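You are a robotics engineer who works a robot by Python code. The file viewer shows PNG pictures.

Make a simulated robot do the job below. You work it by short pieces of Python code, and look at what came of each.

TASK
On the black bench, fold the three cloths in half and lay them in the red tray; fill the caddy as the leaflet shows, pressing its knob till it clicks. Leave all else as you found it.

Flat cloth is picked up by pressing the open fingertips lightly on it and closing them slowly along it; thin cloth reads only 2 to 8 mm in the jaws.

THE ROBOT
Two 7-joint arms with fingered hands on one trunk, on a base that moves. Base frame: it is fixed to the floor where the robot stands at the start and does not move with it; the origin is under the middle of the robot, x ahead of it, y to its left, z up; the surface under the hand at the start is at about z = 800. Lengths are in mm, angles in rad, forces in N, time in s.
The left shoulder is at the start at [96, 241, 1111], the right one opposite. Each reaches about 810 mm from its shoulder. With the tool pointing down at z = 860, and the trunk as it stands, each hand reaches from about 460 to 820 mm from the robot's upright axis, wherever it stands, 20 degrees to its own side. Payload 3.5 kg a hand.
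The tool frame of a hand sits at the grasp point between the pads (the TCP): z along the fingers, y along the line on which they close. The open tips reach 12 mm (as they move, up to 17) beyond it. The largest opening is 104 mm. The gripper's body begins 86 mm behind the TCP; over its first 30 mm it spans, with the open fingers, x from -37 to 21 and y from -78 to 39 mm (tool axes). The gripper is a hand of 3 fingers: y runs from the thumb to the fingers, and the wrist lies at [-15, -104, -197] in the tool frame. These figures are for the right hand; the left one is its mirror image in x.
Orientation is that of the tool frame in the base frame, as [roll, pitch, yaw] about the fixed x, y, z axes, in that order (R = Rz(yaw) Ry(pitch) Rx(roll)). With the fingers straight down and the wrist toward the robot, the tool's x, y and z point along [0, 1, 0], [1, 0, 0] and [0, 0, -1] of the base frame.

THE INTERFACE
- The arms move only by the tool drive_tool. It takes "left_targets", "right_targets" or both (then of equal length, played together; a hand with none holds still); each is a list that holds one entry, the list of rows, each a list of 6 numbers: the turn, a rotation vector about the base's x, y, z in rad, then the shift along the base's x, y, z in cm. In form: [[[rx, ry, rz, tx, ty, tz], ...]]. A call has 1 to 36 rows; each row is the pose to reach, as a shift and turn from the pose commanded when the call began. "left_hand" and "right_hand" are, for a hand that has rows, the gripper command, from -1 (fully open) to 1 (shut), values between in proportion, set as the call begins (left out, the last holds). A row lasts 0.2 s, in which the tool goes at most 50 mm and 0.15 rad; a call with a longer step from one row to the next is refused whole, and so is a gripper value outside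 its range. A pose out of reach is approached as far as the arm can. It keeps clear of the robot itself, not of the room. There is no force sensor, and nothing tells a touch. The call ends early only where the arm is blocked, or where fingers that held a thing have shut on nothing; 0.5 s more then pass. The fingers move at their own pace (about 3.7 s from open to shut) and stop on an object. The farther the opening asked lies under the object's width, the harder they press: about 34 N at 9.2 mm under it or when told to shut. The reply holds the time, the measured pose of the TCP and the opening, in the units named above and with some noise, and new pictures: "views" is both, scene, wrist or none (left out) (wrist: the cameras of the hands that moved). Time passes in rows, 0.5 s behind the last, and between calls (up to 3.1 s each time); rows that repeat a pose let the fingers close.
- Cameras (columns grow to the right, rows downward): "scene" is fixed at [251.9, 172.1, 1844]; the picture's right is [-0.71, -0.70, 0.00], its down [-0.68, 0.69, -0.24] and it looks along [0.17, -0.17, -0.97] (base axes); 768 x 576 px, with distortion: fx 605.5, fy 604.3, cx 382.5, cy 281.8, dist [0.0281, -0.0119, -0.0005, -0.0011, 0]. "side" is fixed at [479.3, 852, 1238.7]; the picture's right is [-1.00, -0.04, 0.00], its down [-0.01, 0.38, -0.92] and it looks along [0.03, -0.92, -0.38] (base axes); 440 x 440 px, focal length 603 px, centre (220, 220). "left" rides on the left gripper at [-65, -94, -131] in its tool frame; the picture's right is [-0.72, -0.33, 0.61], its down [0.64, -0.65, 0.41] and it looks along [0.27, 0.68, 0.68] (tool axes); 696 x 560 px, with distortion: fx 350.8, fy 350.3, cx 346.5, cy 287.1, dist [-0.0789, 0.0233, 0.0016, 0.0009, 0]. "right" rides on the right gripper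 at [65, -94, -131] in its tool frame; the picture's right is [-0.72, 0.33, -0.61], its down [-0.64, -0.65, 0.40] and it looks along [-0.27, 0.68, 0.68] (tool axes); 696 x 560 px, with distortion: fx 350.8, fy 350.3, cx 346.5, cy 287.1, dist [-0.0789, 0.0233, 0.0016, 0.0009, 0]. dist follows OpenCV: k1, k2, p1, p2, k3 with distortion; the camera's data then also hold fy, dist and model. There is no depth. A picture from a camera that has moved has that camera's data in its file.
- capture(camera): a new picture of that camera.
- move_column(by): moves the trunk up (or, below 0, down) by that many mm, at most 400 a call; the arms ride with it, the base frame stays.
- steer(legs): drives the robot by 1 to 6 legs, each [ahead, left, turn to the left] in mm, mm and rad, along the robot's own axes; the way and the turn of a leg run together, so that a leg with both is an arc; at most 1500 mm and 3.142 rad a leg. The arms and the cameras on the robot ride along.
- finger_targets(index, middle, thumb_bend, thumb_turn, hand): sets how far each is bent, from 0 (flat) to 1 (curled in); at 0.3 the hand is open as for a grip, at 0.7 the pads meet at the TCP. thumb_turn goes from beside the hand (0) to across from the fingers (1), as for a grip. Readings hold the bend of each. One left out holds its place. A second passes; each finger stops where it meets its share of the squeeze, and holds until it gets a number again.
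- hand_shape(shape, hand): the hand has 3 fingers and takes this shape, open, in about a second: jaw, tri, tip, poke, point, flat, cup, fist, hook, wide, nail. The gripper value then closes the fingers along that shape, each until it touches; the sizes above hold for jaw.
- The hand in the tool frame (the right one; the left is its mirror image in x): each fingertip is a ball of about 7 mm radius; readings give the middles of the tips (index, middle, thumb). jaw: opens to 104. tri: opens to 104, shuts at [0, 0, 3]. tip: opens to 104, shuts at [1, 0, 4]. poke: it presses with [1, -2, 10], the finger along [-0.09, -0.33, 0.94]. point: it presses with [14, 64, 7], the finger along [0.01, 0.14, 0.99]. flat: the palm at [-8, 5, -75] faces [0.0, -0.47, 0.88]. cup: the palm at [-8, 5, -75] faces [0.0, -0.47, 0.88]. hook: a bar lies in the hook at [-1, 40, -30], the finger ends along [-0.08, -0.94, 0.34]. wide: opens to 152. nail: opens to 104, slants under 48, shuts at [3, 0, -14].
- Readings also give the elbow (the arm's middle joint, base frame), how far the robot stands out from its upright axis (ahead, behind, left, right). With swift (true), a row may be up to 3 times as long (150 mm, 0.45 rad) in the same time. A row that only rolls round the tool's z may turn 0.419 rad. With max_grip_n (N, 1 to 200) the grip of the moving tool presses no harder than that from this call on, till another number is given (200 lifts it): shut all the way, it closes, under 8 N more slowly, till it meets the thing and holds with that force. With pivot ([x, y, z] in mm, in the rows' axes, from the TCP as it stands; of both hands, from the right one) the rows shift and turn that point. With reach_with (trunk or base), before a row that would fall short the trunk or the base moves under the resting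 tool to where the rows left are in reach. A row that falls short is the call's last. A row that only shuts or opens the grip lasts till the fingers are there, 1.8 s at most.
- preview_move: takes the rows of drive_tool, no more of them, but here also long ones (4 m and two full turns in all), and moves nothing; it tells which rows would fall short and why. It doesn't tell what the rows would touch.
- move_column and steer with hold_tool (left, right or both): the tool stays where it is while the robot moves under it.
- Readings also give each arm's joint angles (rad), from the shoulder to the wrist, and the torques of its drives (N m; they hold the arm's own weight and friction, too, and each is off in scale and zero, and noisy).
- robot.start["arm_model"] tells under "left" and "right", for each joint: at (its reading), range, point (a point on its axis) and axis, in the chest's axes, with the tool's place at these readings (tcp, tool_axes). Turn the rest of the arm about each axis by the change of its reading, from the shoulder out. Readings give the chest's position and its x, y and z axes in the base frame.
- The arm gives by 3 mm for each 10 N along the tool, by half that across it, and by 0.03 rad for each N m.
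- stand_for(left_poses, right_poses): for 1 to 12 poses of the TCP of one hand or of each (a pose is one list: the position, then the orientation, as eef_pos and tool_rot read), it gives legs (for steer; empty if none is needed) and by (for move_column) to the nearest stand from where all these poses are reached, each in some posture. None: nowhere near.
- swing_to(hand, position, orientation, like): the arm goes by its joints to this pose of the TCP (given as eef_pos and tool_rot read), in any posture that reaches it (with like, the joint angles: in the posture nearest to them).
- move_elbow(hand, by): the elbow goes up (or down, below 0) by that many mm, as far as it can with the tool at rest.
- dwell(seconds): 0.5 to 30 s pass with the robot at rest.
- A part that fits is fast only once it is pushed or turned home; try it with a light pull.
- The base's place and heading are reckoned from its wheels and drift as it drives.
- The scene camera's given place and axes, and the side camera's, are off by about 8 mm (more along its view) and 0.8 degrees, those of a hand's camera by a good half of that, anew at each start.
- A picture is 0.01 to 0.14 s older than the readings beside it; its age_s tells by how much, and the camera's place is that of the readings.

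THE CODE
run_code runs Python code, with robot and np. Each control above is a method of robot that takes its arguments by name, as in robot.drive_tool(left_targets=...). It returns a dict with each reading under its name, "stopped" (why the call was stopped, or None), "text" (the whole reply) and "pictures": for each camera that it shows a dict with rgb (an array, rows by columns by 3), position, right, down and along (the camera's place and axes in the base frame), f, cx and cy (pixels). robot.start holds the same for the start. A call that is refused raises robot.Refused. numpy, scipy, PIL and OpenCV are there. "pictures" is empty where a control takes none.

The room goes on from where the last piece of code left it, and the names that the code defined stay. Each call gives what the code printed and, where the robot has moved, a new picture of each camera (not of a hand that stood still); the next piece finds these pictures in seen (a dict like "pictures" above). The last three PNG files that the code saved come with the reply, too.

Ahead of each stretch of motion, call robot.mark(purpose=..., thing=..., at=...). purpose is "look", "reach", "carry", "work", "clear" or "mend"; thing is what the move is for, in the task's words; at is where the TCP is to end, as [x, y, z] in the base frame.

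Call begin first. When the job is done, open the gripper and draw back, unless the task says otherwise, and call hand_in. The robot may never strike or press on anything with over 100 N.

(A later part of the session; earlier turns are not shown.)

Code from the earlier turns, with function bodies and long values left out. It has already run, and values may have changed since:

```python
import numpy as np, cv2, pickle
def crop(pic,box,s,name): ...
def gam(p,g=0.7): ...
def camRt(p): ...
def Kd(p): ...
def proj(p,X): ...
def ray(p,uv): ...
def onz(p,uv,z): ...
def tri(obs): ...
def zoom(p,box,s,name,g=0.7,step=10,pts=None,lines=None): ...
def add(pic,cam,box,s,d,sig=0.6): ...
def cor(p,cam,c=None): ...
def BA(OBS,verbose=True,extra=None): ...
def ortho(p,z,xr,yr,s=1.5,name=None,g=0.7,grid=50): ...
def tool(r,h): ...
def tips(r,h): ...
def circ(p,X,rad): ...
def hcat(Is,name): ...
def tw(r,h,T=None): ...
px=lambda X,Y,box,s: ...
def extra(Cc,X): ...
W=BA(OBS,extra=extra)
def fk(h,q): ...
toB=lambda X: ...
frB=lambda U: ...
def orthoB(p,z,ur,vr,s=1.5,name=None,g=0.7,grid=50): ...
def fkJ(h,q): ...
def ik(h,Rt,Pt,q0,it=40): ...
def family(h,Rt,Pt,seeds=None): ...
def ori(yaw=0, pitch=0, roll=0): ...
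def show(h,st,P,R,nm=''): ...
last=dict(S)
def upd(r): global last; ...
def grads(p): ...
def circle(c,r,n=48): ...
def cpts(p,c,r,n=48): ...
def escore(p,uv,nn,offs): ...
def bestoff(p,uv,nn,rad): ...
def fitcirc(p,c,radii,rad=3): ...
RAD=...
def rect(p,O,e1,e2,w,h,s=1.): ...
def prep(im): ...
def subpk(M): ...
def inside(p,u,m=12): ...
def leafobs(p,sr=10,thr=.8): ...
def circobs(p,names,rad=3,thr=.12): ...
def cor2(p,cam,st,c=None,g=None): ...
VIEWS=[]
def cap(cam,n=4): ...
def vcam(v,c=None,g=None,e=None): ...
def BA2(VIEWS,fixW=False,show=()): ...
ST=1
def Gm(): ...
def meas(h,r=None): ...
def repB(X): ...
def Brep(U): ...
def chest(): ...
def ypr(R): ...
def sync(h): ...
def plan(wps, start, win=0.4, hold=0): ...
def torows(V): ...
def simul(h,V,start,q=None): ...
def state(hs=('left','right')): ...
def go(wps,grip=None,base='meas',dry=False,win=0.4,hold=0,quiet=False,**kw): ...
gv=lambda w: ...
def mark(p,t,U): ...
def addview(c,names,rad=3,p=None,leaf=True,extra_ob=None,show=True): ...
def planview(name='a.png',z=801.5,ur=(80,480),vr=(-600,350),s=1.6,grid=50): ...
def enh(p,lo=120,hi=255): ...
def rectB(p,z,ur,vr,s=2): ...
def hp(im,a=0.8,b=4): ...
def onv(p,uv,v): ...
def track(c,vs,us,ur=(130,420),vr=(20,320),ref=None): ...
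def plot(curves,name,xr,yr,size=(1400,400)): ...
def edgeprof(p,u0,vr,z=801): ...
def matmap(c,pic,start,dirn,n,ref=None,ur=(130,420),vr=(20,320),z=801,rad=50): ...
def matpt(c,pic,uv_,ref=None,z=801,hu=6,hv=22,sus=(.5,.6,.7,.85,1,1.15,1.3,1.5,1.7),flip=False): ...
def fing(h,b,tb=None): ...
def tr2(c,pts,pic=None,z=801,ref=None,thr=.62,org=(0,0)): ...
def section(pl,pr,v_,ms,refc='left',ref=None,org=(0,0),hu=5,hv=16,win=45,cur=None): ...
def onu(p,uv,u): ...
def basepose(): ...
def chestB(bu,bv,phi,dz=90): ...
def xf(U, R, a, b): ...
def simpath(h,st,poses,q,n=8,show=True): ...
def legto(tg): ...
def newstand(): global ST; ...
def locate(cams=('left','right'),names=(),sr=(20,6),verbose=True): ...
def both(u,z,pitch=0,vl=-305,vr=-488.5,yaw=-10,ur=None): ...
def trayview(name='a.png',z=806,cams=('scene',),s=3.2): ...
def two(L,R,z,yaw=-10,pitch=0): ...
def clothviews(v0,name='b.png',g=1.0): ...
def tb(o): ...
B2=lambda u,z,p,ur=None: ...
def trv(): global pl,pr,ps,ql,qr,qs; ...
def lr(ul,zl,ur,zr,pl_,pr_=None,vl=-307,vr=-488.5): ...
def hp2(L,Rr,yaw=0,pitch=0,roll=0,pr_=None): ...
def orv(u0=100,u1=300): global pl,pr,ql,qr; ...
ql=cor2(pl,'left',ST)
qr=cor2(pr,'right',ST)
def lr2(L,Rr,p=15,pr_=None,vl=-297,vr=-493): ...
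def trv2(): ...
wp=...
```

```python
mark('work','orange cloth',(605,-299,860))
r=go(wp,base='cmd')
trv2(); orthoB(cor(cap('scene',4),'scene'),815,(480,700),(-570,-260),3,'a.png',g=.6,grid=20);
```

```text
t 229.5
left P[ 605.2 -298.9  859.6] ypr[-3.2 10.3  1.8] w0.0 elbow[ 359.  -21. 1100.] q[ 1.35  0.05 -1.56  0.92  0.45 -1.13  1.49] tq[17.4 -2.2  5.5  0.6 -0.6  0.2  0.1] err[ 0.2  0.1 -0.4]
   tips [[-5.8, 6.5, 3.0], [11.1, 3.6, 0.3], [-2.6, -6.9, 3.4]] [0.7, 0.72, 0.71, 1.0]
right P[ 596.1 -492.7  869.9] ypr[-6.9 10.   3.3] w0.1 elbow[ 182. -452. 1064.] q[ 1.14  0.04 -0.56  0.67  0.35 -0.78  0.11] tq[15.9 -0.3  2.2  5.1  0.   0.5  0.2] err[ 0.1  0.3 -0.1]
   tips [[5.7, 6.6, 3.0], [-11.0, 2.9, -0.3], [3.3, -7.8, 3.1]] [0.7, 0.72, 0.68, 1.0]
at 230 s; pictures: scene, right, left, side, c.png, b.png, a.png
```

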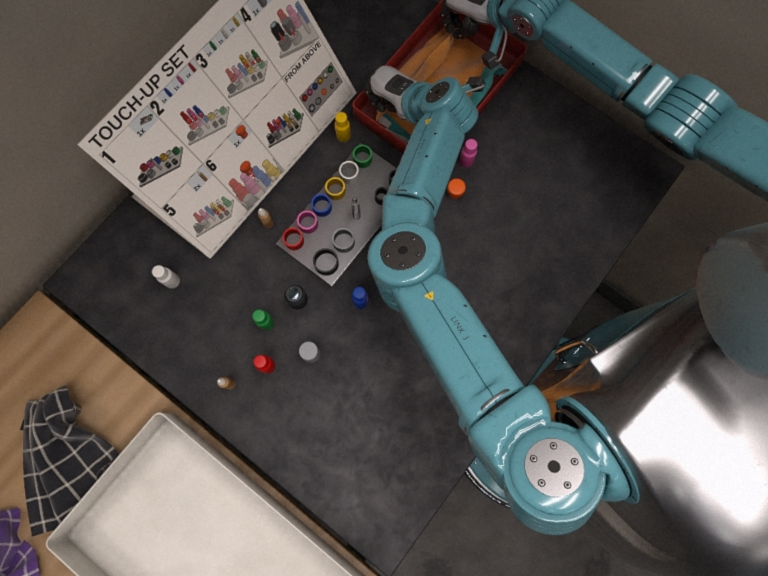

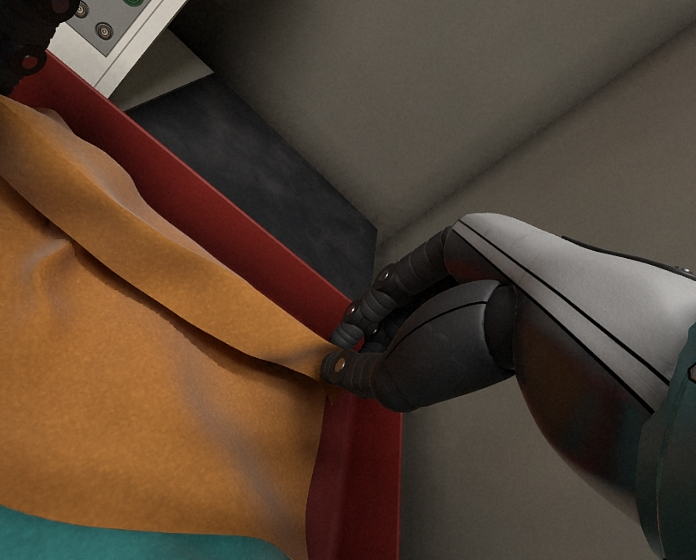

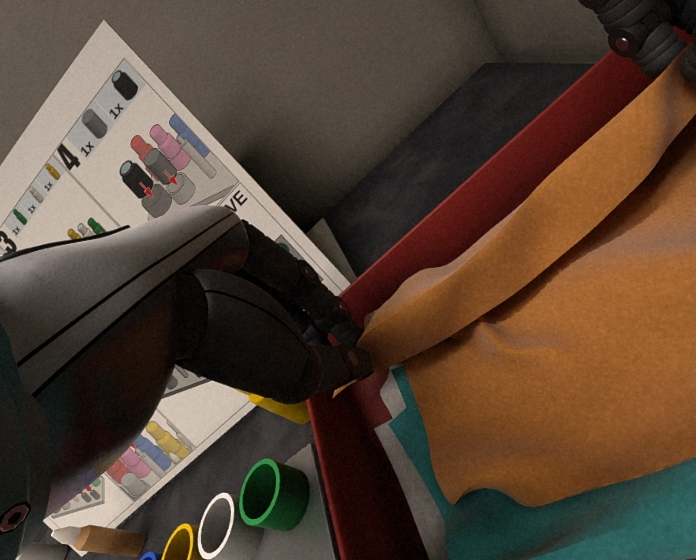

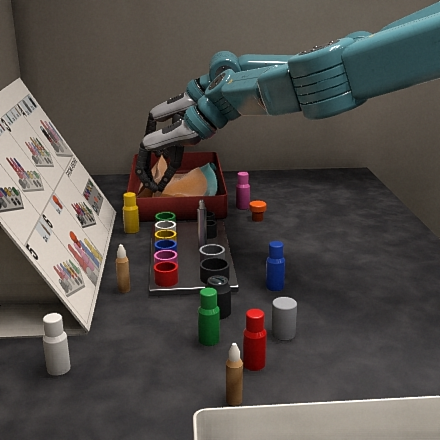

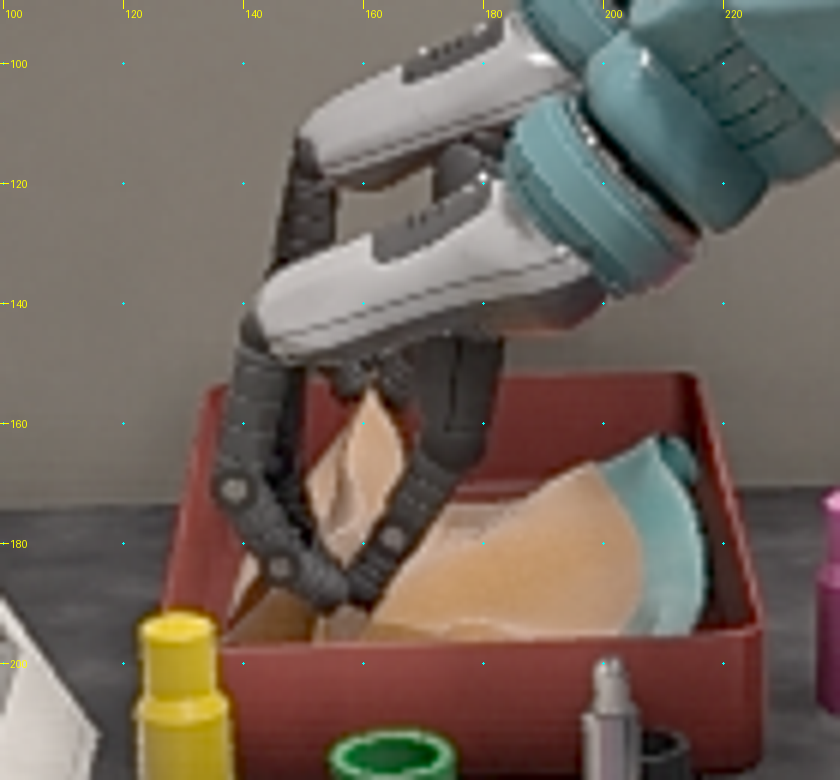

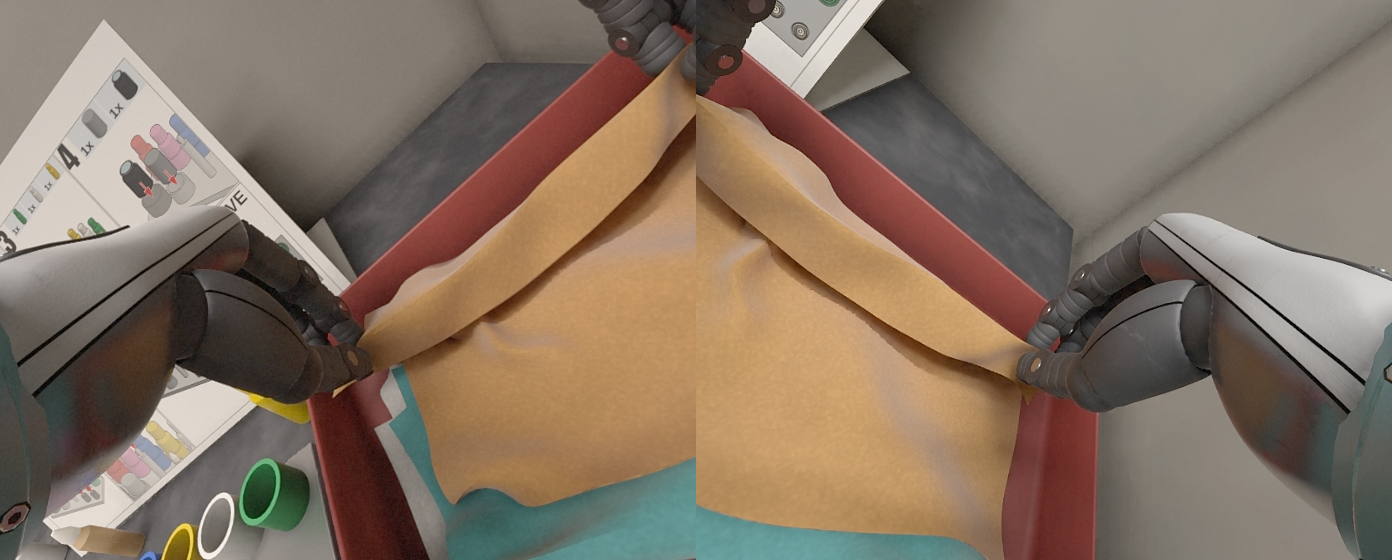

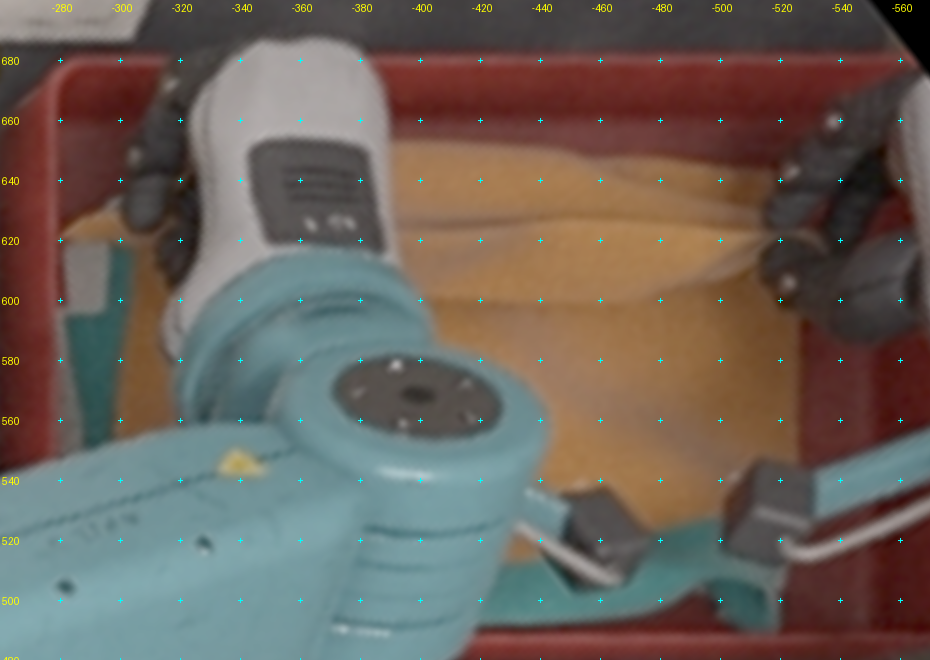

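```python
mark('work','orange cloth',(553,-301,846))
wp=[(lr2((572,862),(568,870),5,vl=-301),55),(lr2((551,858),(549,866),0,vl=-301),45),(lr2((553,845),(550,853),0,vl=-301),35)]
r=go(wp,base='cmd')
trv2(); hcat([orthoB(q,828,(480,700),(-570,-260),2.4,None,g=.6,grid=20) for q in (ql,qr)],'a.png')
```

```text
t 231.9
left P[ 552.7 -300.5  844.7] ypr[-3.1  0.3  1.8] w0.0 elbow[ 359.  -14. 1093.] q[ 1.32  0.08 -1.49  1.04  0.57 -1.25  1.45] tq[16.3 -2.5  5.6  2.1 -0.6  0.2  0.2] err[-0.3  0.5 -0.3]
   tips [[-5.8, 6.5, 3.0], [11.1, 3.6, 0.3], [-2.6, -6.9, 3.4]] [0.7, 0.72, 0.71, 1.0]
right P[ 549.6 -493.3  853.4] ypr[-7.   0.3  3.2] w0.1 elbow[ 165. -465. 1046.] q[ 1.07  0.1  -0.56  0.85  0.38 -1.03  0.11] tq[15.1 -0.3  2.3  5.1  0.   0.4  0.2] err[-0.4 -0.3  0.4]
   tips [[5.7, 6.6, 3.0], [-11.0, 2.9, -0.3], [3.3, -7.8, 3.1]] [0.71, 0.72, 0.68, 1.0]
at 232 s; pictures: scene, right, left, side, c.png, b.png, a.png
```

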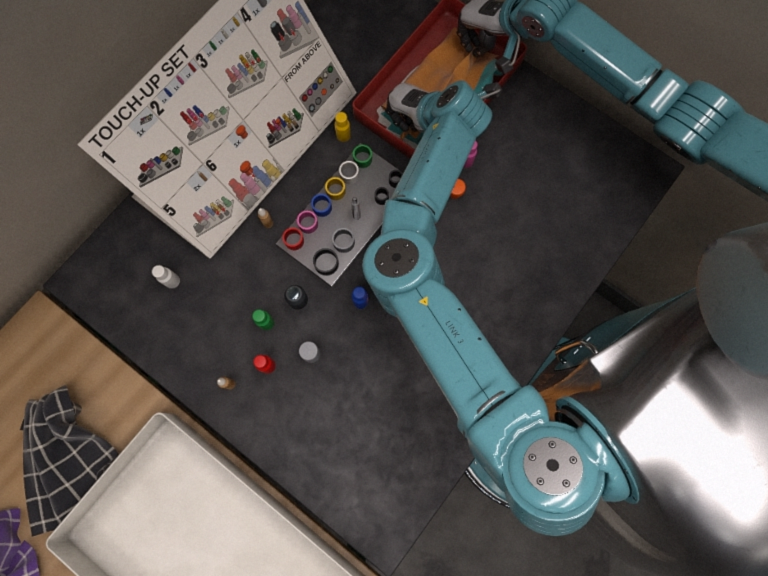

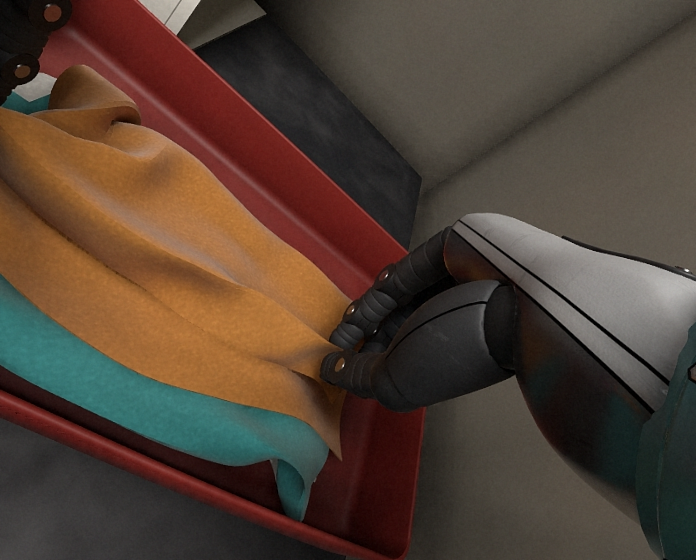

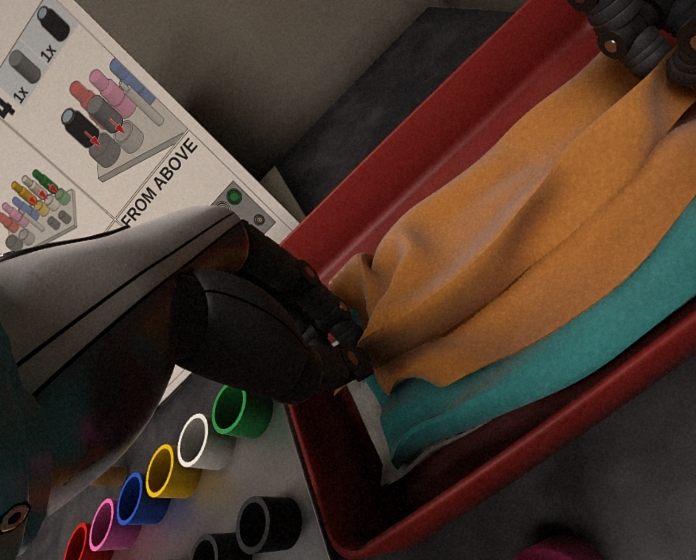

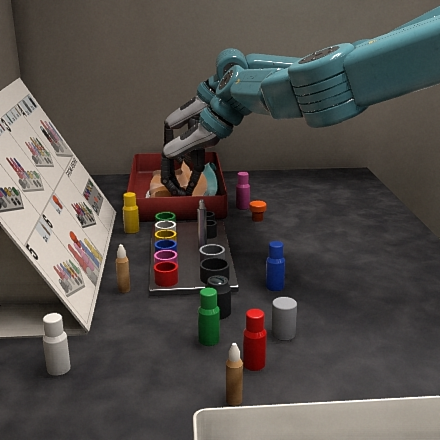

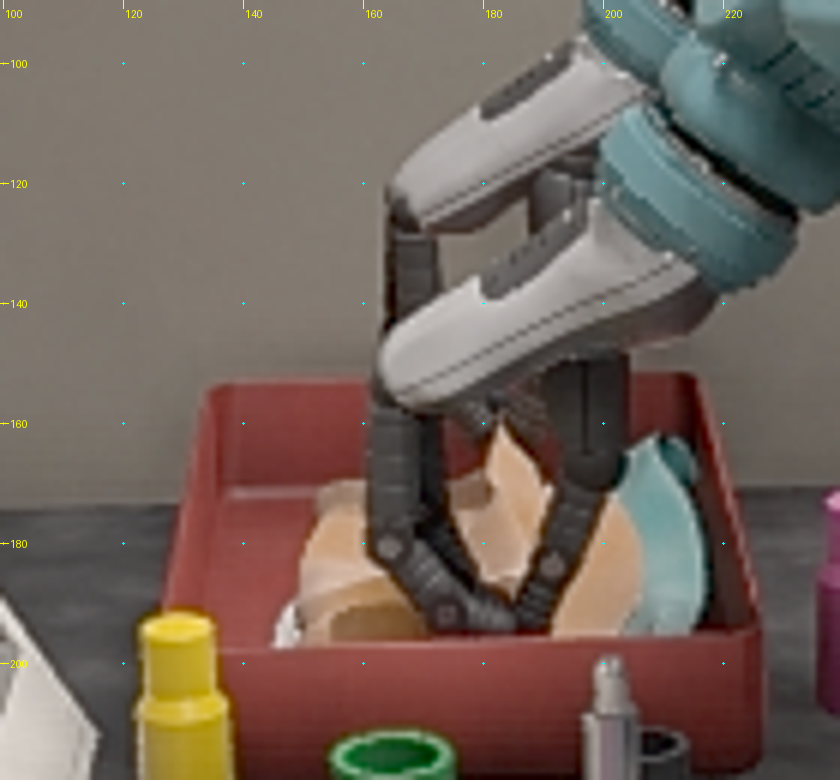

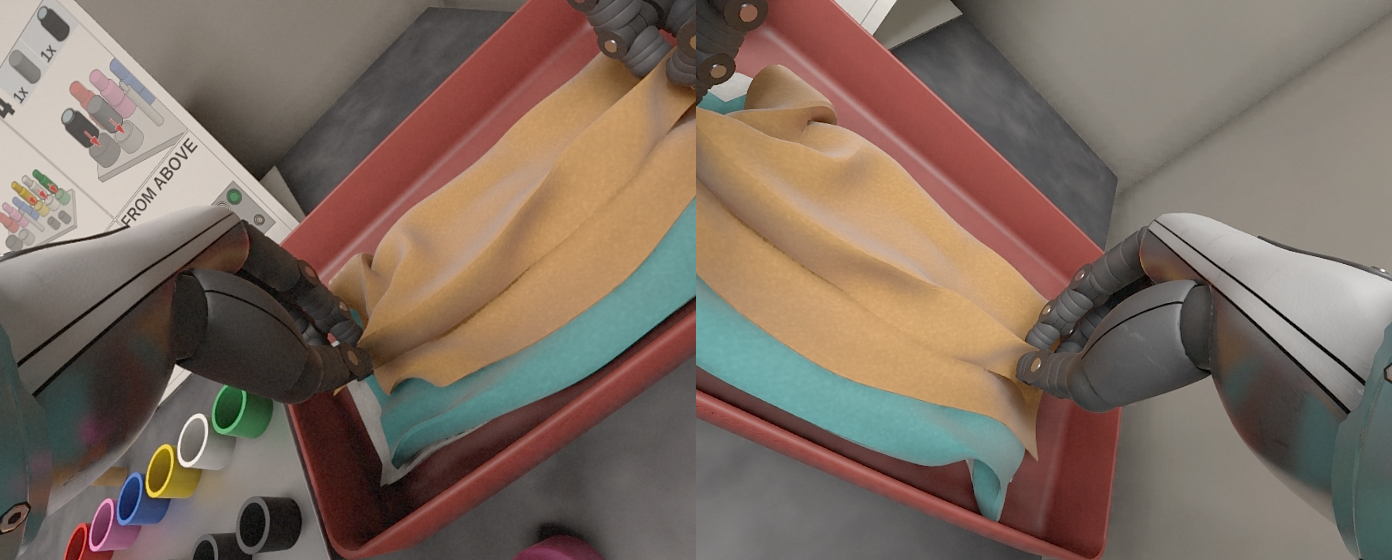

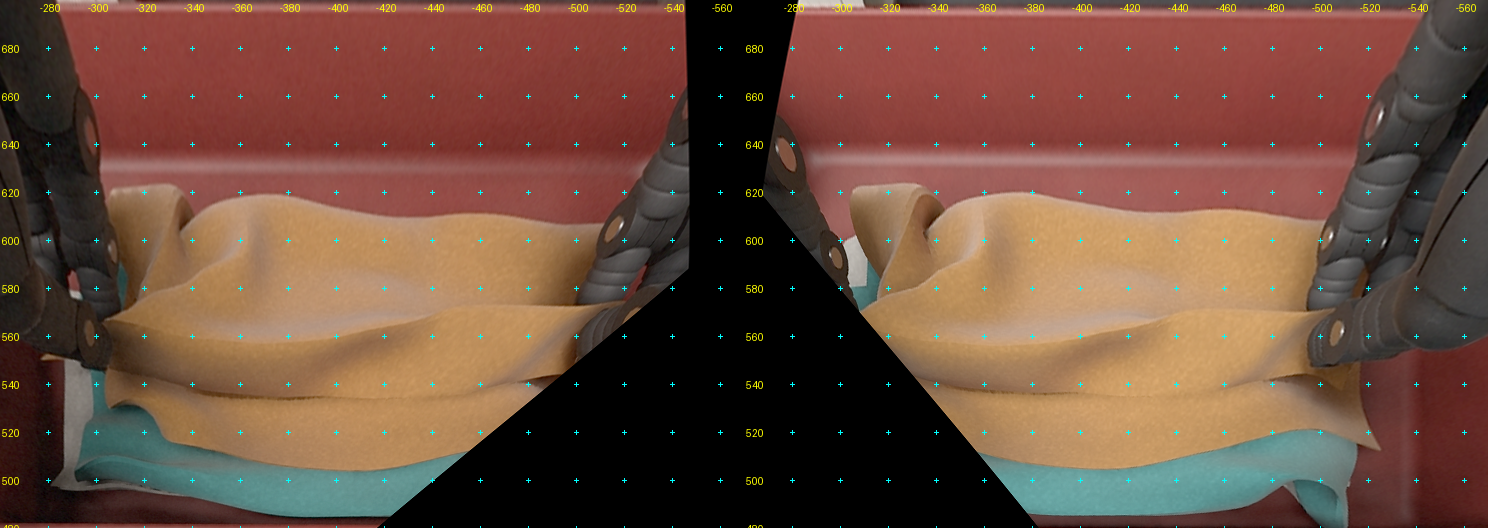

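```python
mark('clear','orange cloth',(555,-295,935))
a=lr2((552,845),(549,853),0,vl=-301)
wp=[(a,30,0.7),(lr2((551,875),(549,882),0,vl=-301),70),(lr2((556,935),(556,935),3,vl=-295,vr=-478),120)]
r=go(wp,grip={'left':gv(30),'right':gv(30)},base='cmd')
trv2(); hcat([orthoB(q,825,(470,690),(-570,-260),2.4,None,g=.6,grid=20) for q in (ql,qr)],'a.png')
```

```text
t 235.1
left P[ 556.6 -295.   934.9] ypr[-3.1  3.2  2.2] w30.8 elbow[ 379.    6. 1131.] q[ 1.45  0.16 -1.44  1.26  0.62 -1.42  1.45] tq[17.1 -1.   7.1  1.9 -0.5  0.2  0.1] err[ 0.6  0.  -0.1]
   tips [[-5.7, 22.3, 4.3], [11.3, 21.9, 4.0], [0.1, -23.5, 2.5]] [0.58, 0.58, 0.58, 1.0]
right P[ 555.6 -478.3  935.3] ypr[-7.1  3.   3.4] w29.4 elbow[ 170. -473. 1059.] q[ 1.12  0.12 -0.55  1.06  0.36 -1.23  0.18] tq[15.8 -0.7  2.8  5.   0.   0.5  0.1] err[-0.4 -0.3  0.3]
   tips [[5.7, 22.4, 4.5], [-11.2, 22.7, 3.4], [0.0, -23.1, 3.2]] [0.58, 0.59, 0.59, 1.0]
at 235 s; pictures: scene, right, left, side, c.png, b.png, a.png
```

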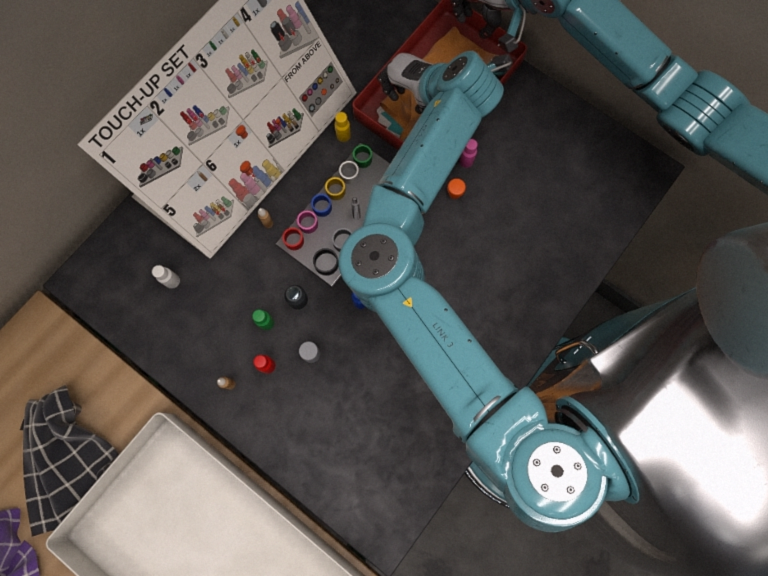

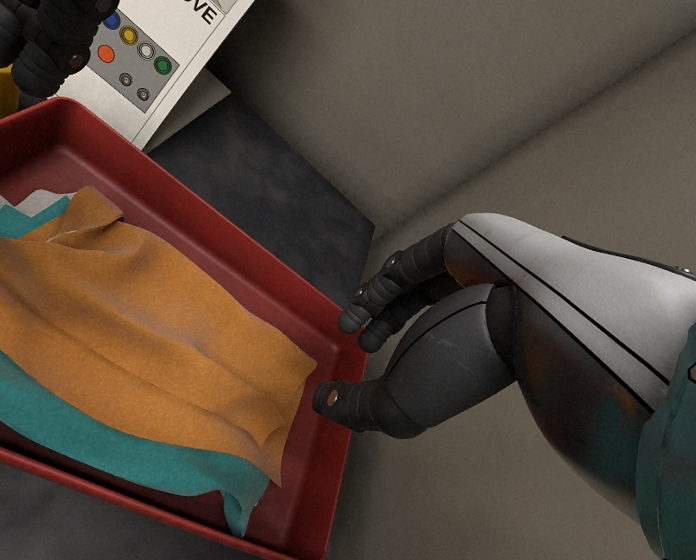

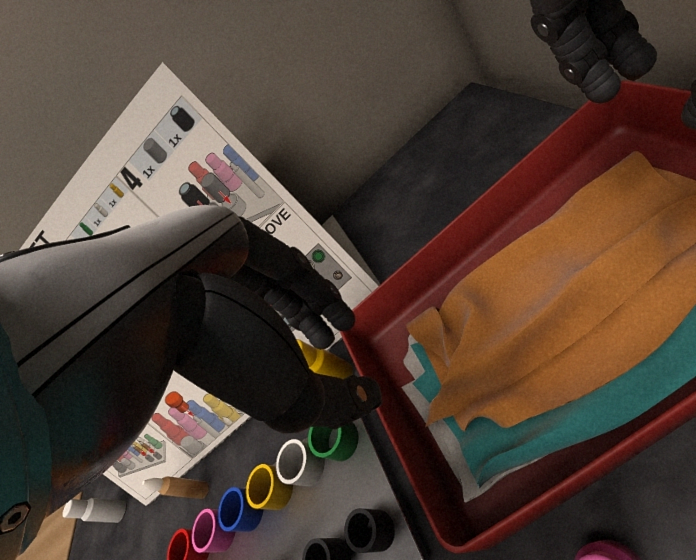

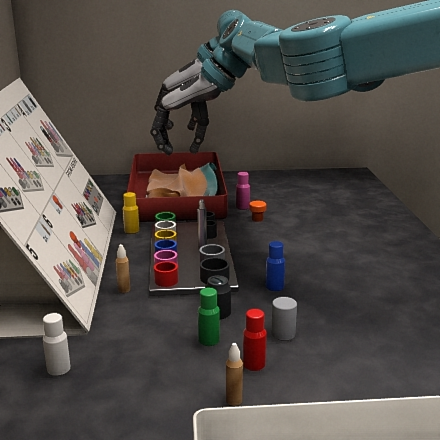

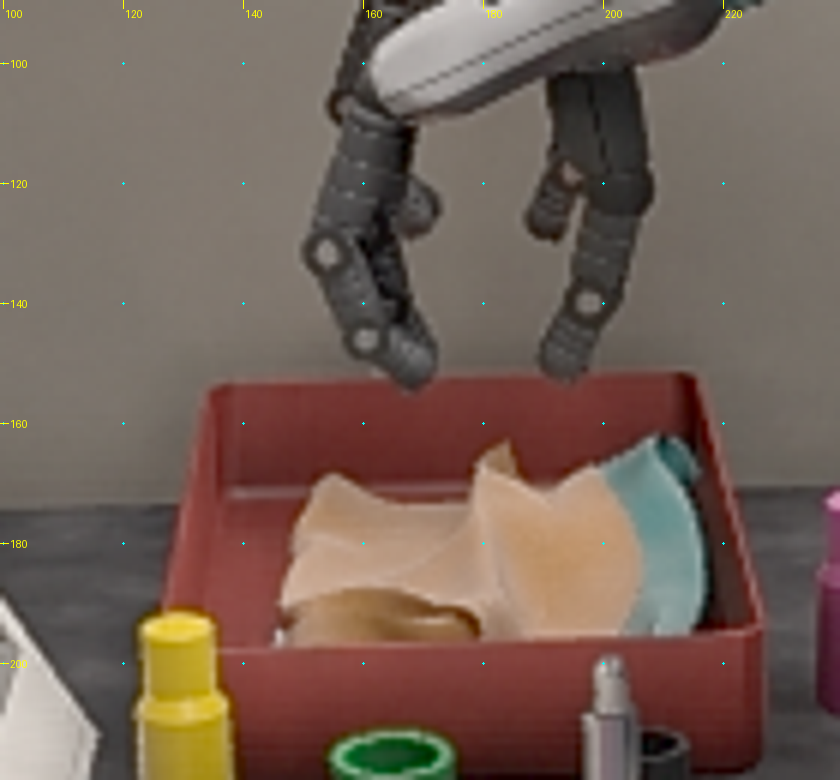

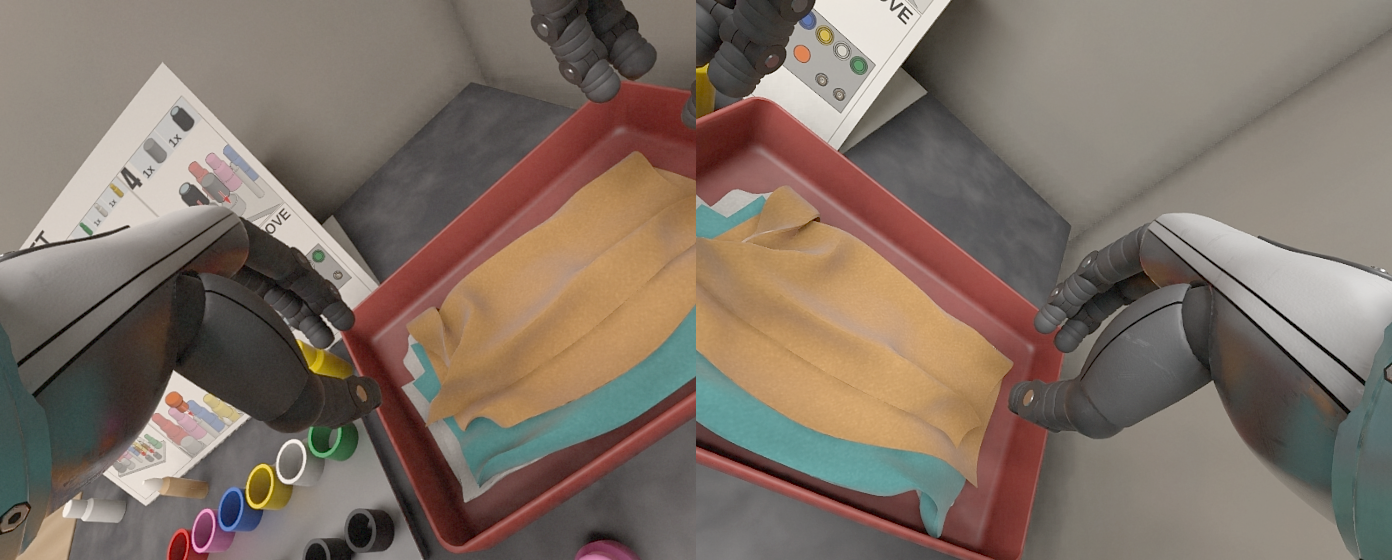

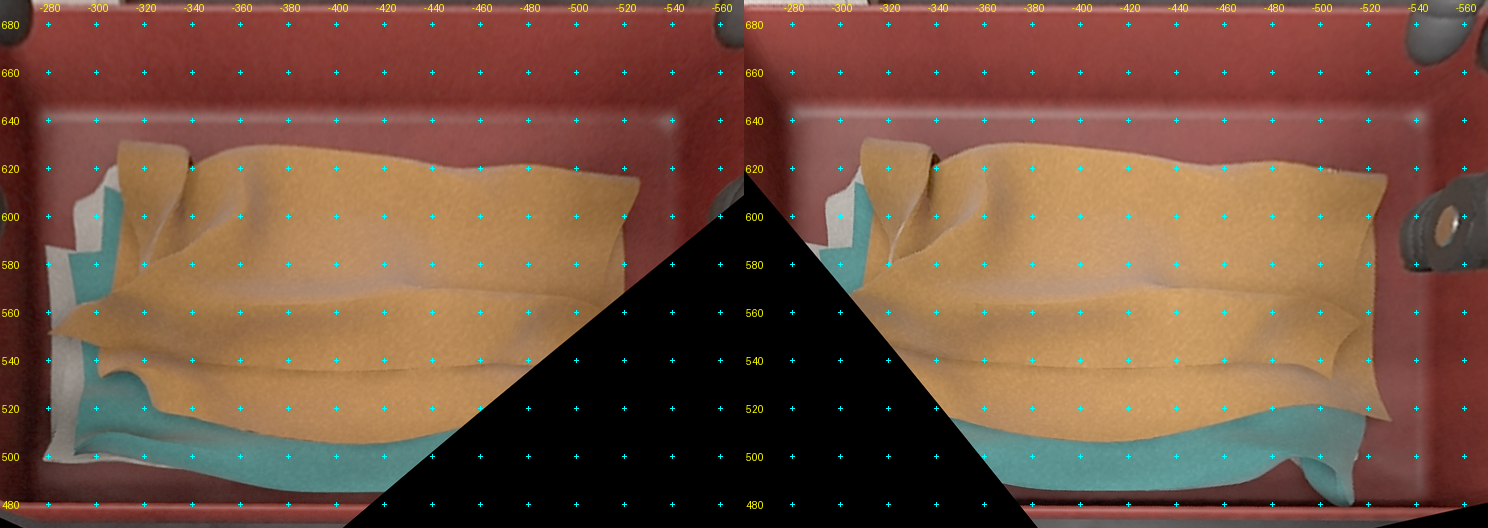

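```python
print(last['text'][last['text'].find('stands'):][:300] if 'stands' in last['text'] else [k for k in last.keys()])
print({k:np.round(toB(W[k]),1).tolist() for k in W if not k.startswith('L') and not k[0].isdigit()} if len(W)<200 else len(W))
print(RAD)
```

```text
stands out: [760.0, 240.0, 330.0, 330.0]
chest position: [9.5, -132.6, 1205.8]
chest axes: [[0.9604, -0.2477, -0.1274], [0.2498, 0.9683, 0.0001], [0.1234, -0.0319, 0.9918]]
{'black': [519.6, 71.0, 851.7], 'blue': [430.9, 5.3, 871.0], 'cLF': [615.0, 18.7, 811.4], 'cLN': [486.4, 16.9, 811.3], 'cRN': [490.5, -230.7, 811.4], 'green': [536.1, 137.4, 871.0], 'grey': [439.3, 131.1, 847.3], 'knob': [421.7, -261.4, 831.7], 'lBL': [690.3, 111.6, 804.9], 'lBR': [690.7, -307.3, 805.9], 'lTL': [840.8, 111.6, 1064.8], 'lX': [758.0, 2.4, 926.5], 'oFL': [399.3, 2.4, 800.7], 'oFR': [395.9, -246.3, 800.6], 'pen1': [653.3, -3.6, 873.9], 'pen2': [515.3, 256.1, 874.0], 'pink': [443.3, -325.1, 871.0], 'post': [532.3, -111.4, 898.1], 'r_black': [519.2, -8.7, 835.7], 'r_blue': [592.1, -85.5, 835.8], 'r_green': [593.9, -205.3, 835.7], 'r_grey': [519.8, -58.5, 835.9], 'r_p1': [518.3, -166.3, 835.7], 'r_p2': [518.8, -208.1, 835.9], 'r_pink': [591.7, -45.5, 835.7], 'r_red': [591.1, -5.6, 835.8], 'r_white': [593.2, -165.3, 835.7], 'r_yellow': [592.7, -125.4, 835.8], 'red': [485.4, 192.8, 871.0], 'tFL': [400.0, -286.5, 800.6], 'wFR': [395.0, 43.5, 800.6], 'white': [716.7, 183.3, 871.1], 'yellow': [655.3, -224.2, 871.0]}
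{'r_red': [14.3, 17.6], 'r_pink': [14.3, 17.6], 'r_blue': [14.3, 17.6], 'r_yellow': [14.3, 17.6], 'r_white': [14.3, 17.6], 'r_green': [14.3, 17.6], 'r_grey': [16.25, 19.4], 'r_black': [19.15, 22.2], 'r_p1': [9.75, 12.7], 'r_p2': [9.75, 12.7], 'red': [10], 'pink': [10], 'blue': [10], 'yellow': [10], 'white': [10], 'green': [10], 'grey': [15.2], 'knob': [15.5]}
at 235 s; pictures: none, as the robot has not moved
```

```python
jobs=[('left','blue',(431,5,866),-10),('left','r_blue',(592,-85,879),-15),('right','pink',(443,-324,866),0),('right','r_pink',(591,-46,879),10),('left','red',(485,193,866),0),('left','r_red',(591,-6,879),-10),('left','green',(536,137,866),0),('left','r_green',(594,-205,879),-20),('left','white',(715,183,866),0),('left','r_white',(593,-165,879),-20),('right','yellow',(655,-224,866),15),('right','r_yel',(592,-125,879),10),('left','grey',(439,131,843),0),('left','pen1',(652,-4,858),-20),('left','pen2',(515,256,858),0),('left','r_p2',(519,-208,870),-20),('right','knob',(421,-261,831),0),('right','post',(532,-111,915),10)]
for st in [(-20,-40,-6,90),(-20,-40,-6,45)]:
    print(st)
    for h,n,P,y in jobs: show(h,st,P,ori(y,0),n)
```

```text
(-20, -40, -6, 90)
blue left: [ 87  67 928] [174 220 921] [ 282  310 1022] [ 350  299 1164] [ 360  198 1291]  q4 2.12 q [ 0.9  0.6 -1.2  2.1  0.3 -1.6  1.2]
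r_blue left: [246  57 998] [ 299  146 1012] [ 348  195 1085] [ 372  185 1181] [ 362  129 1252]  q4 1.26 q [ 1.3  0.2 -1.3  1.3  0.6 -1.2  0.9]
pink right: [ 131 -202  935] [  98 -388  929] [ 128 -523 1050] [ 170 -544 1152] [ 223 -504 1258]  q4 2.04 q [ 0.8  0.9 -0.9  2.   0.6 -1.2  0.9]
r_pink right: [ 240 -189 1020] [ 275 -254 1044] [ 306 -287 1105] [ 321 -276 1179] [ 315 -227 1236]  q4 1.05 q [ 1.4 -0.  -1.4  1.1  0.7 -1.1  0.9]
red left: [163  89 935] [148 279 924] [ 197  419 1047] [ 242  435 1149] [ 286  400 1244]  q4 2.09 q [ 0.6  1.  -0.7  2.1  0.5 -1.3  1. ]
r_red left: [231  69 980] [275 179 982] [ 331  256 1064] [ 365  255 1177] [ 366  188 1268]  q4 1.46 q [ 1.2  0.4 -1.2  1.5  0.5 -1.3  0.9]
green left: [187  86 945] [205 263 942] [ 258  371 1047] [ 302  381 1159] [ 336  323 1263]  q4 1.87 q [ 0.9  0.8 -1.   1.9  0.5 -1.3  1. ]
r_green left: [ 297   37 1079] [ 319   57 1099] [ 333   62 1132] [ 335   52 1166] [ 328   35 1186]  q4 0.64 q [ 1.4 -0.2 -1.6  0.6  0.9 -0.9  0.9]
white left: [ 369  147 1195] [ 346  117 1107] [ 331  202 1051] [ 347  277 1117] [ 368  244 1195]  q4 0.77 q [ 1.1  0.1 -0.   0.8  0.1 -1.1  0. ]
r_white left: [ 274   45 1036] [ 315   94 1056] [ 347  117 1109] [ 358  105 1174] [ 344   65 1222]  q4 0.93 q [ 1.4 -0.1 -1.4  0.9  0.7 -1.   0.9]
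yellow right: [ 283 -216 1072] [ 279 -287 1048] [ 292 -349 1088] [ 310 -356 1156] [ 320 -324 1198]  q4 0.79 q [ 1.3  0.2 -1.1  0.8  0.9 -0.9  0.2]
r_yel right: [ 224 -188 1002] [ 252 -287 1010] [ 288 -350 1079] [ 314 -351 1172] [ 318 -289 1253]  q4 1.24 q [ 1.2  0.2 -1.3  1.2  0.7 -1.1  0.8]
grey left: [ 88  94 918] [126 291 923] [ 210  396 1029] [ 274  404 1131] [ 327  349 1233]  q4 2.20 q [ 0.6  0.9 -1.   2.2  0.3 -1.4  1.2]
pen1 left: [ 281   67 1027] [ 302  148 1014] [ 338  217 1065] [ 366  225 1149] [ 372  180 1215]  q4 1.04 q [ 1.2  0.3 -1.1  1.   0.7 -1.   0.5]
pen2 left: [221  87 963] [162 271 926] [ 181  431 1054] [ 217  451 1147] [ 258  428 1230]  q4 1.92 q [ 0.5  1.  -0.6  1.9  0.6 -1.1  0.8]
r_p2 left: [ 242   43 1004] [ 303   92 1039] [ 345  106 1111] [ 351   80 1193] [ 324   33 1244]  q4 1.15 q [ 1.4 -0.1 -1.6  1.1  0.7 -1.1  1.2]
knob right: [  73 -191  921] [  76 -367  917] [ 139 -492 1017] [ 205 -513 1128] [ 266 -459 1234]  q4 2.07 q [ 0.7  0.8 -1.   2.1  0.4 -1.3  1. ]
post right: [ 193 -191  974] [ 238 -308  995] [ 286 -382 1097] [ 309 -374 1213] [ 303 -294 1310]  q4 1.60 q [ 1.3  0.3 -1.4  1.6  0.7 -1.3  1. ]
(-20, -40, -6, 45)
blue left: [118  66 884] [220 228 889] [ 317  311 1005] [ 367  299 1158] [ 351  183 1302]  q4 2.24 q [ 1.1  0.6 -1.3  2.2  0.5 -1.7  1.3]
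r_blue left: [263  54 954] [321 150 973] [ 369  205 1054] [ 387  201 1160] [ 367  134 1250]  q4 1.41 q [ 1.4  0.2 -1.3  1.4  0.6 -1.3  1. ]
pink right: [ 164 -193  900] [ 127 -377  884] [ 140 -528 1007] [ 171 -555 1122] [ 210 -523 1230]  q4 2.17 q [ 0.8  0.9 -0.8  2.2  0.6 -1.4  0.8]
r_pink right: [ 256 -192  975] [ 295 -265 1005] [ 328 -307 1088] [ 337 -291 1174] [ 321 -232 1238]  q4 1.22 q [ 1.5  0.1 -1.5  1.2  0.8 -1.2  1. ]
red left: [195  77 900] [178 285 885] [ 212  427 1017] [ 243  446 1119] [ 278  416 1220]  q4 2.21 q [ 0.7  1.  -0.7  2.2  0.6 -1.4  1. ]
r_red left: [251  66 938] [305 194 950] [ 354  269 1045] [ 378  266 1167] [ 368  194 1264]  q4 1.60 q [ 1.3  0.4 -1.2  1.6  0.6 -1.4  1. ]
green left: [212  70 911] [228 249 897] [ 274  379 1015] [ 307  394 1130] [ 334  335 1251]  q4 2.00 q [ 1.   0.8 -0.9  2.   0.6 -1.5  1. ]
r_green left: [ 308   40 1020] [ 342   73 1049] [ 365   87 1107] [ 362   70 1168] [ 342   38 1202]  q4 0.90 q [ 1.6 -0.2 -1.6  0.9  0.9 -1.1  1. ]
white left: [ 377  126 1200] [ 356   83 1076] [339 197 994] [ 353  306 1078] [ 375  269 1196]  q4 1.02 q [ 1.1  0.1  0.   1.   0.  -1.3  0. ]
r_white left: [288  45 988] [ 337  103 1014] [ 374  135 1091] [ 378  119 1170] [ 354   70 1226]  q4 1.12 q [ 1.5  0.  -1.5  1.1  0.8 -1.1  1. ]
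yellow right: [ 288 -214 1010] [ 289 -304  995] [ 304 -382 1057] [ 319 -389 1141] [ 328 -344 1202]  q4 1.03 q [ 1.4  0.3 -1.1  1.   0.9 -1.   0.3]
r_yel right: [ 243 -201  956] [ 276 -306  977] [ 309 -369 1059] [ 327 -366 1164] [ 322 -296 1251]  q4 1.39 q [ 1.4  0.3 -1.3  1.4  0.7 -1.2  0.8]
grey left: [117  75 880] [150 274 874] [230 402 997] [ 282  414 1103] [ 328  360 1221]  q4 2.34 q [ 0.7  0.9 -0.9  2.3  0.4 -1.6  1.2]
pen1 left: [292  69 974] [320 165 970] [ 358  240 1038] [ 382  246 1137] [ 382  192 1215]  q4 1.23 q [ 1.3  0.3 -1.1  1.2  0.7 -1.1  0.6]
pen2 left: [250  80 929] [187 282 888] [ 191  443 1029] [ 217  461 1123] [ 244  445 1198]  q4 2.05 q [ 0.6  1.1 -0.5  2.   0.7 -1.2  0.8]
r_p2 left: [262  42 962] [ 327   96 1004] [ 369  115 1086] [ 370   92 1179] [ 328   34 1246]  q4 1.30 q [ 1.5 -0.1 -1.6  1.3  0.7 -1.3  1.2]
knob right: [  96 -194  876] [ 107 -391  882] [ 164 -508  995] [ 218 -524 1112] [ 267 -468 1225]  q4 2.22 q [ 0.9  0.8 -1.   2.2  0.4 -1.4  1.1]
post right: [ 219 -192  937] [ 264 -310  962] [ 305 -390 1070] [ 318 -382 1207] [ 298 -295 1306]  q4 1.71 q [ 1.4  0.3 -1.3  1.7  0.7 -1.4  1. ]
at 235 s; pictures: none, as the robot has not moved
```

```python
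CST=(-22,-38,-5.5)
mark('reach','blue bottle',(613,-52,935))
r=upd(robot.steer(legs=[legto(CST)])); print(r['stopped']); newstand()
RINGS=[k for k in RAD if k.startswith('r_')]
pics=locate(names=RINGS); state()
```

```text
None
located {'left': 28, 'right': 22} median px 0.30 base [-23.1 -43.3  -5.1]
left P[611.7 -59.2 934.8] ypr[12.3  3.2  2.2] w30.8 elbow[ 360.  184. 1131.] q[ 1.45  0.16 -1.44  1.26  0.62 -1.43  1.45] tq[17.1 -1.4  7.   2.2 -0.6  0.2  0.2]
   tips [[-5.7, 22.3, 4.3], [11.3, 21.9, 4.0], [0.1, -23.5, 2.5]] [0.58, 0.58, 0.58, 1.0]
right P[ 660.3 -236.3  935.4] ypr[8.4 3.  3.4] w29.4 elbow[ 287. -333. 1059.] q[ 1.12  0.12 -0.55  1.06  0.36 -1.23  0.18] tq[15.3 -0.4  2.8  5.  -0.   0.3  0.2]
   tips [[5.7, 22.4, 4.5], [-11.2, 22.7, 3.4], [0.0, -23.1, 3.2]] [0.58, 0.59, 0.59, 1.0]
at 237 s; pictures: scene, right, left, side
```

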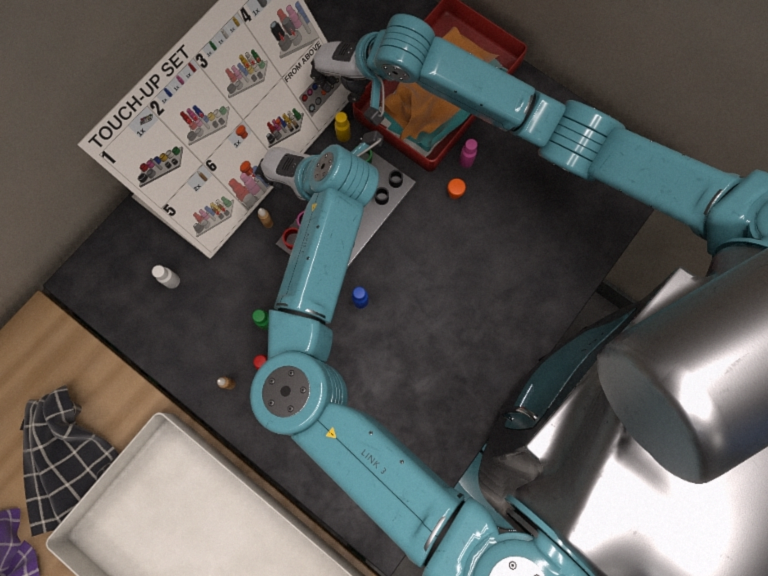

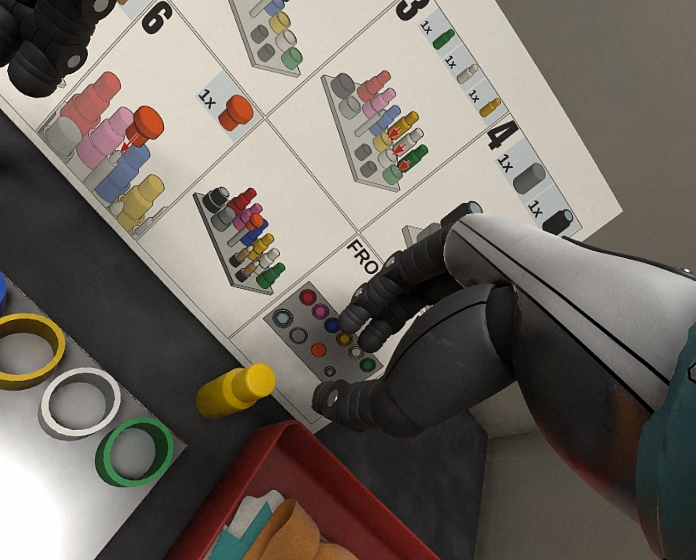

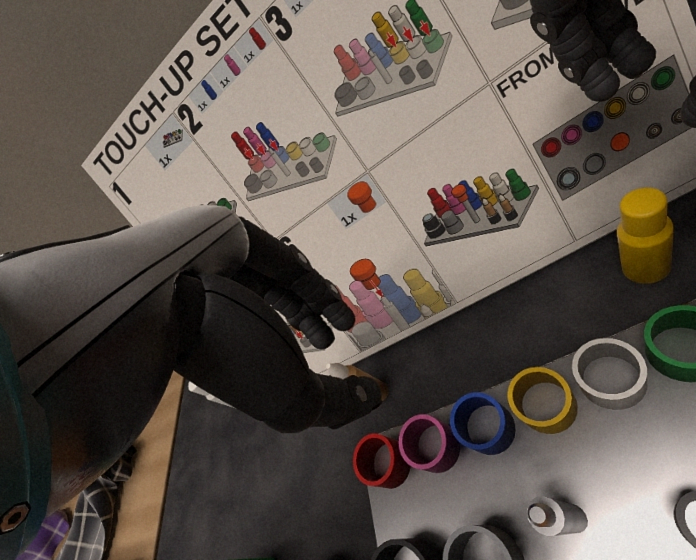

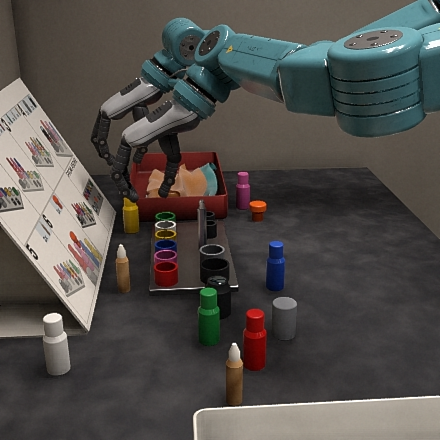

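```python
pl=cap('left',10); pr=cap('right',10)
zoom(pr,(20,0,620,430),2.2,'a.png',g=.7,step=0); zoom(pl,(150,0,696,380),2.4,'b.png',g=.6,step=0)
BA2(VIEWS,show=RINGS+['post','yellow','blue','pink'])
ql=cor2(pl,'left',ST); qr=cor2(pr,'right',ST)
zoom(pl,(340,170,696,560),2.8,'c.png',g=.6,step=0,lines=[proj(ql,[W[n]+r_*np.array([np.cos(a),np.sin(a),0]) for a in np.linspace(0,6.3,50)]) for n in RINGS for r_ in RAD[n] if inside(ql,proj(ql,W[n])[0],5)]);
```

```text
scene [0.46 0.08 0.11] [-1.3  7.1 -9.2] [1.9 1.7 1.5]
side [-0.21  0.28 -0.18] [4.1 1.7 4.4] [1.6 1.3 2.1]
left [-0.38 -0.28  0.02] [ 3.4 -0.1 -6.8] [0.6 0.5 0.7]
right [-0.13  0.11  0.16] [-3.4 -2.3 -7.4] [0.5 0.6 0.7]
stand 1 [-6.7  0.6] 0.13
stand 2 [-2.4 -0.5] 0.28
stand 3 [-5.  0.] 0.34
stand 4 [-0.7  1.3] 0.43
stand 5 [-4.8  1.5] 0.59
stand 6 [0.  1.9] 0.68
stand 7 [0.1 1.6] 0.73
rms px [0.11, 0.07, 0.08, 0.15, 0.07, 0.06, 0.13, 0.04, 0.04, 0.09, 0.03, 0.04, 0.05, 0.08, 0.05, 0.11, 0.11]
r_red [591.2  -5.5 836.2] [0.8 0.7 0.8]
r_pink [591.8 -45.5 836.1] [0.8 0.7 0.8]
r_blue [592.3 -85.4 836.2] [0.8 0.7 0.8]
r_yellow [ 593.1 -125.4  836.1] [0.8 0.7 0.8]
r_white [ 593.5 -165.4  836.1] [0.8 0.7 0.8]
r_green [ 594.1 -205.4  836.1] [0.8 0.7 0.8]
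r_grey [520.  -58.5 836.1] [0.7 0.6 0.8]
r_black [519.3  -8.7 835.9] [0.7 0.6 0.8]
r_p1 [ 518.5 -166.4  836. ] [0.8 0.7 0.9]
r_p2 [ 519.  -208.2  836.3] [0.9 0.7 0.9]
post [ 532.5 -111.4  898.4] [0.8 0.7 0.9]
yellow [ 655.7 -224.3  871.3] [1.  0.8 0.8]
blue [430.9   5.4 871.2] [0.6 0.7 0.8]
pink [ 443.5 -325.3  871.2] [0.8 0.8 0.8]
at 237 s; pictures: a.png, b.png, c.png
```

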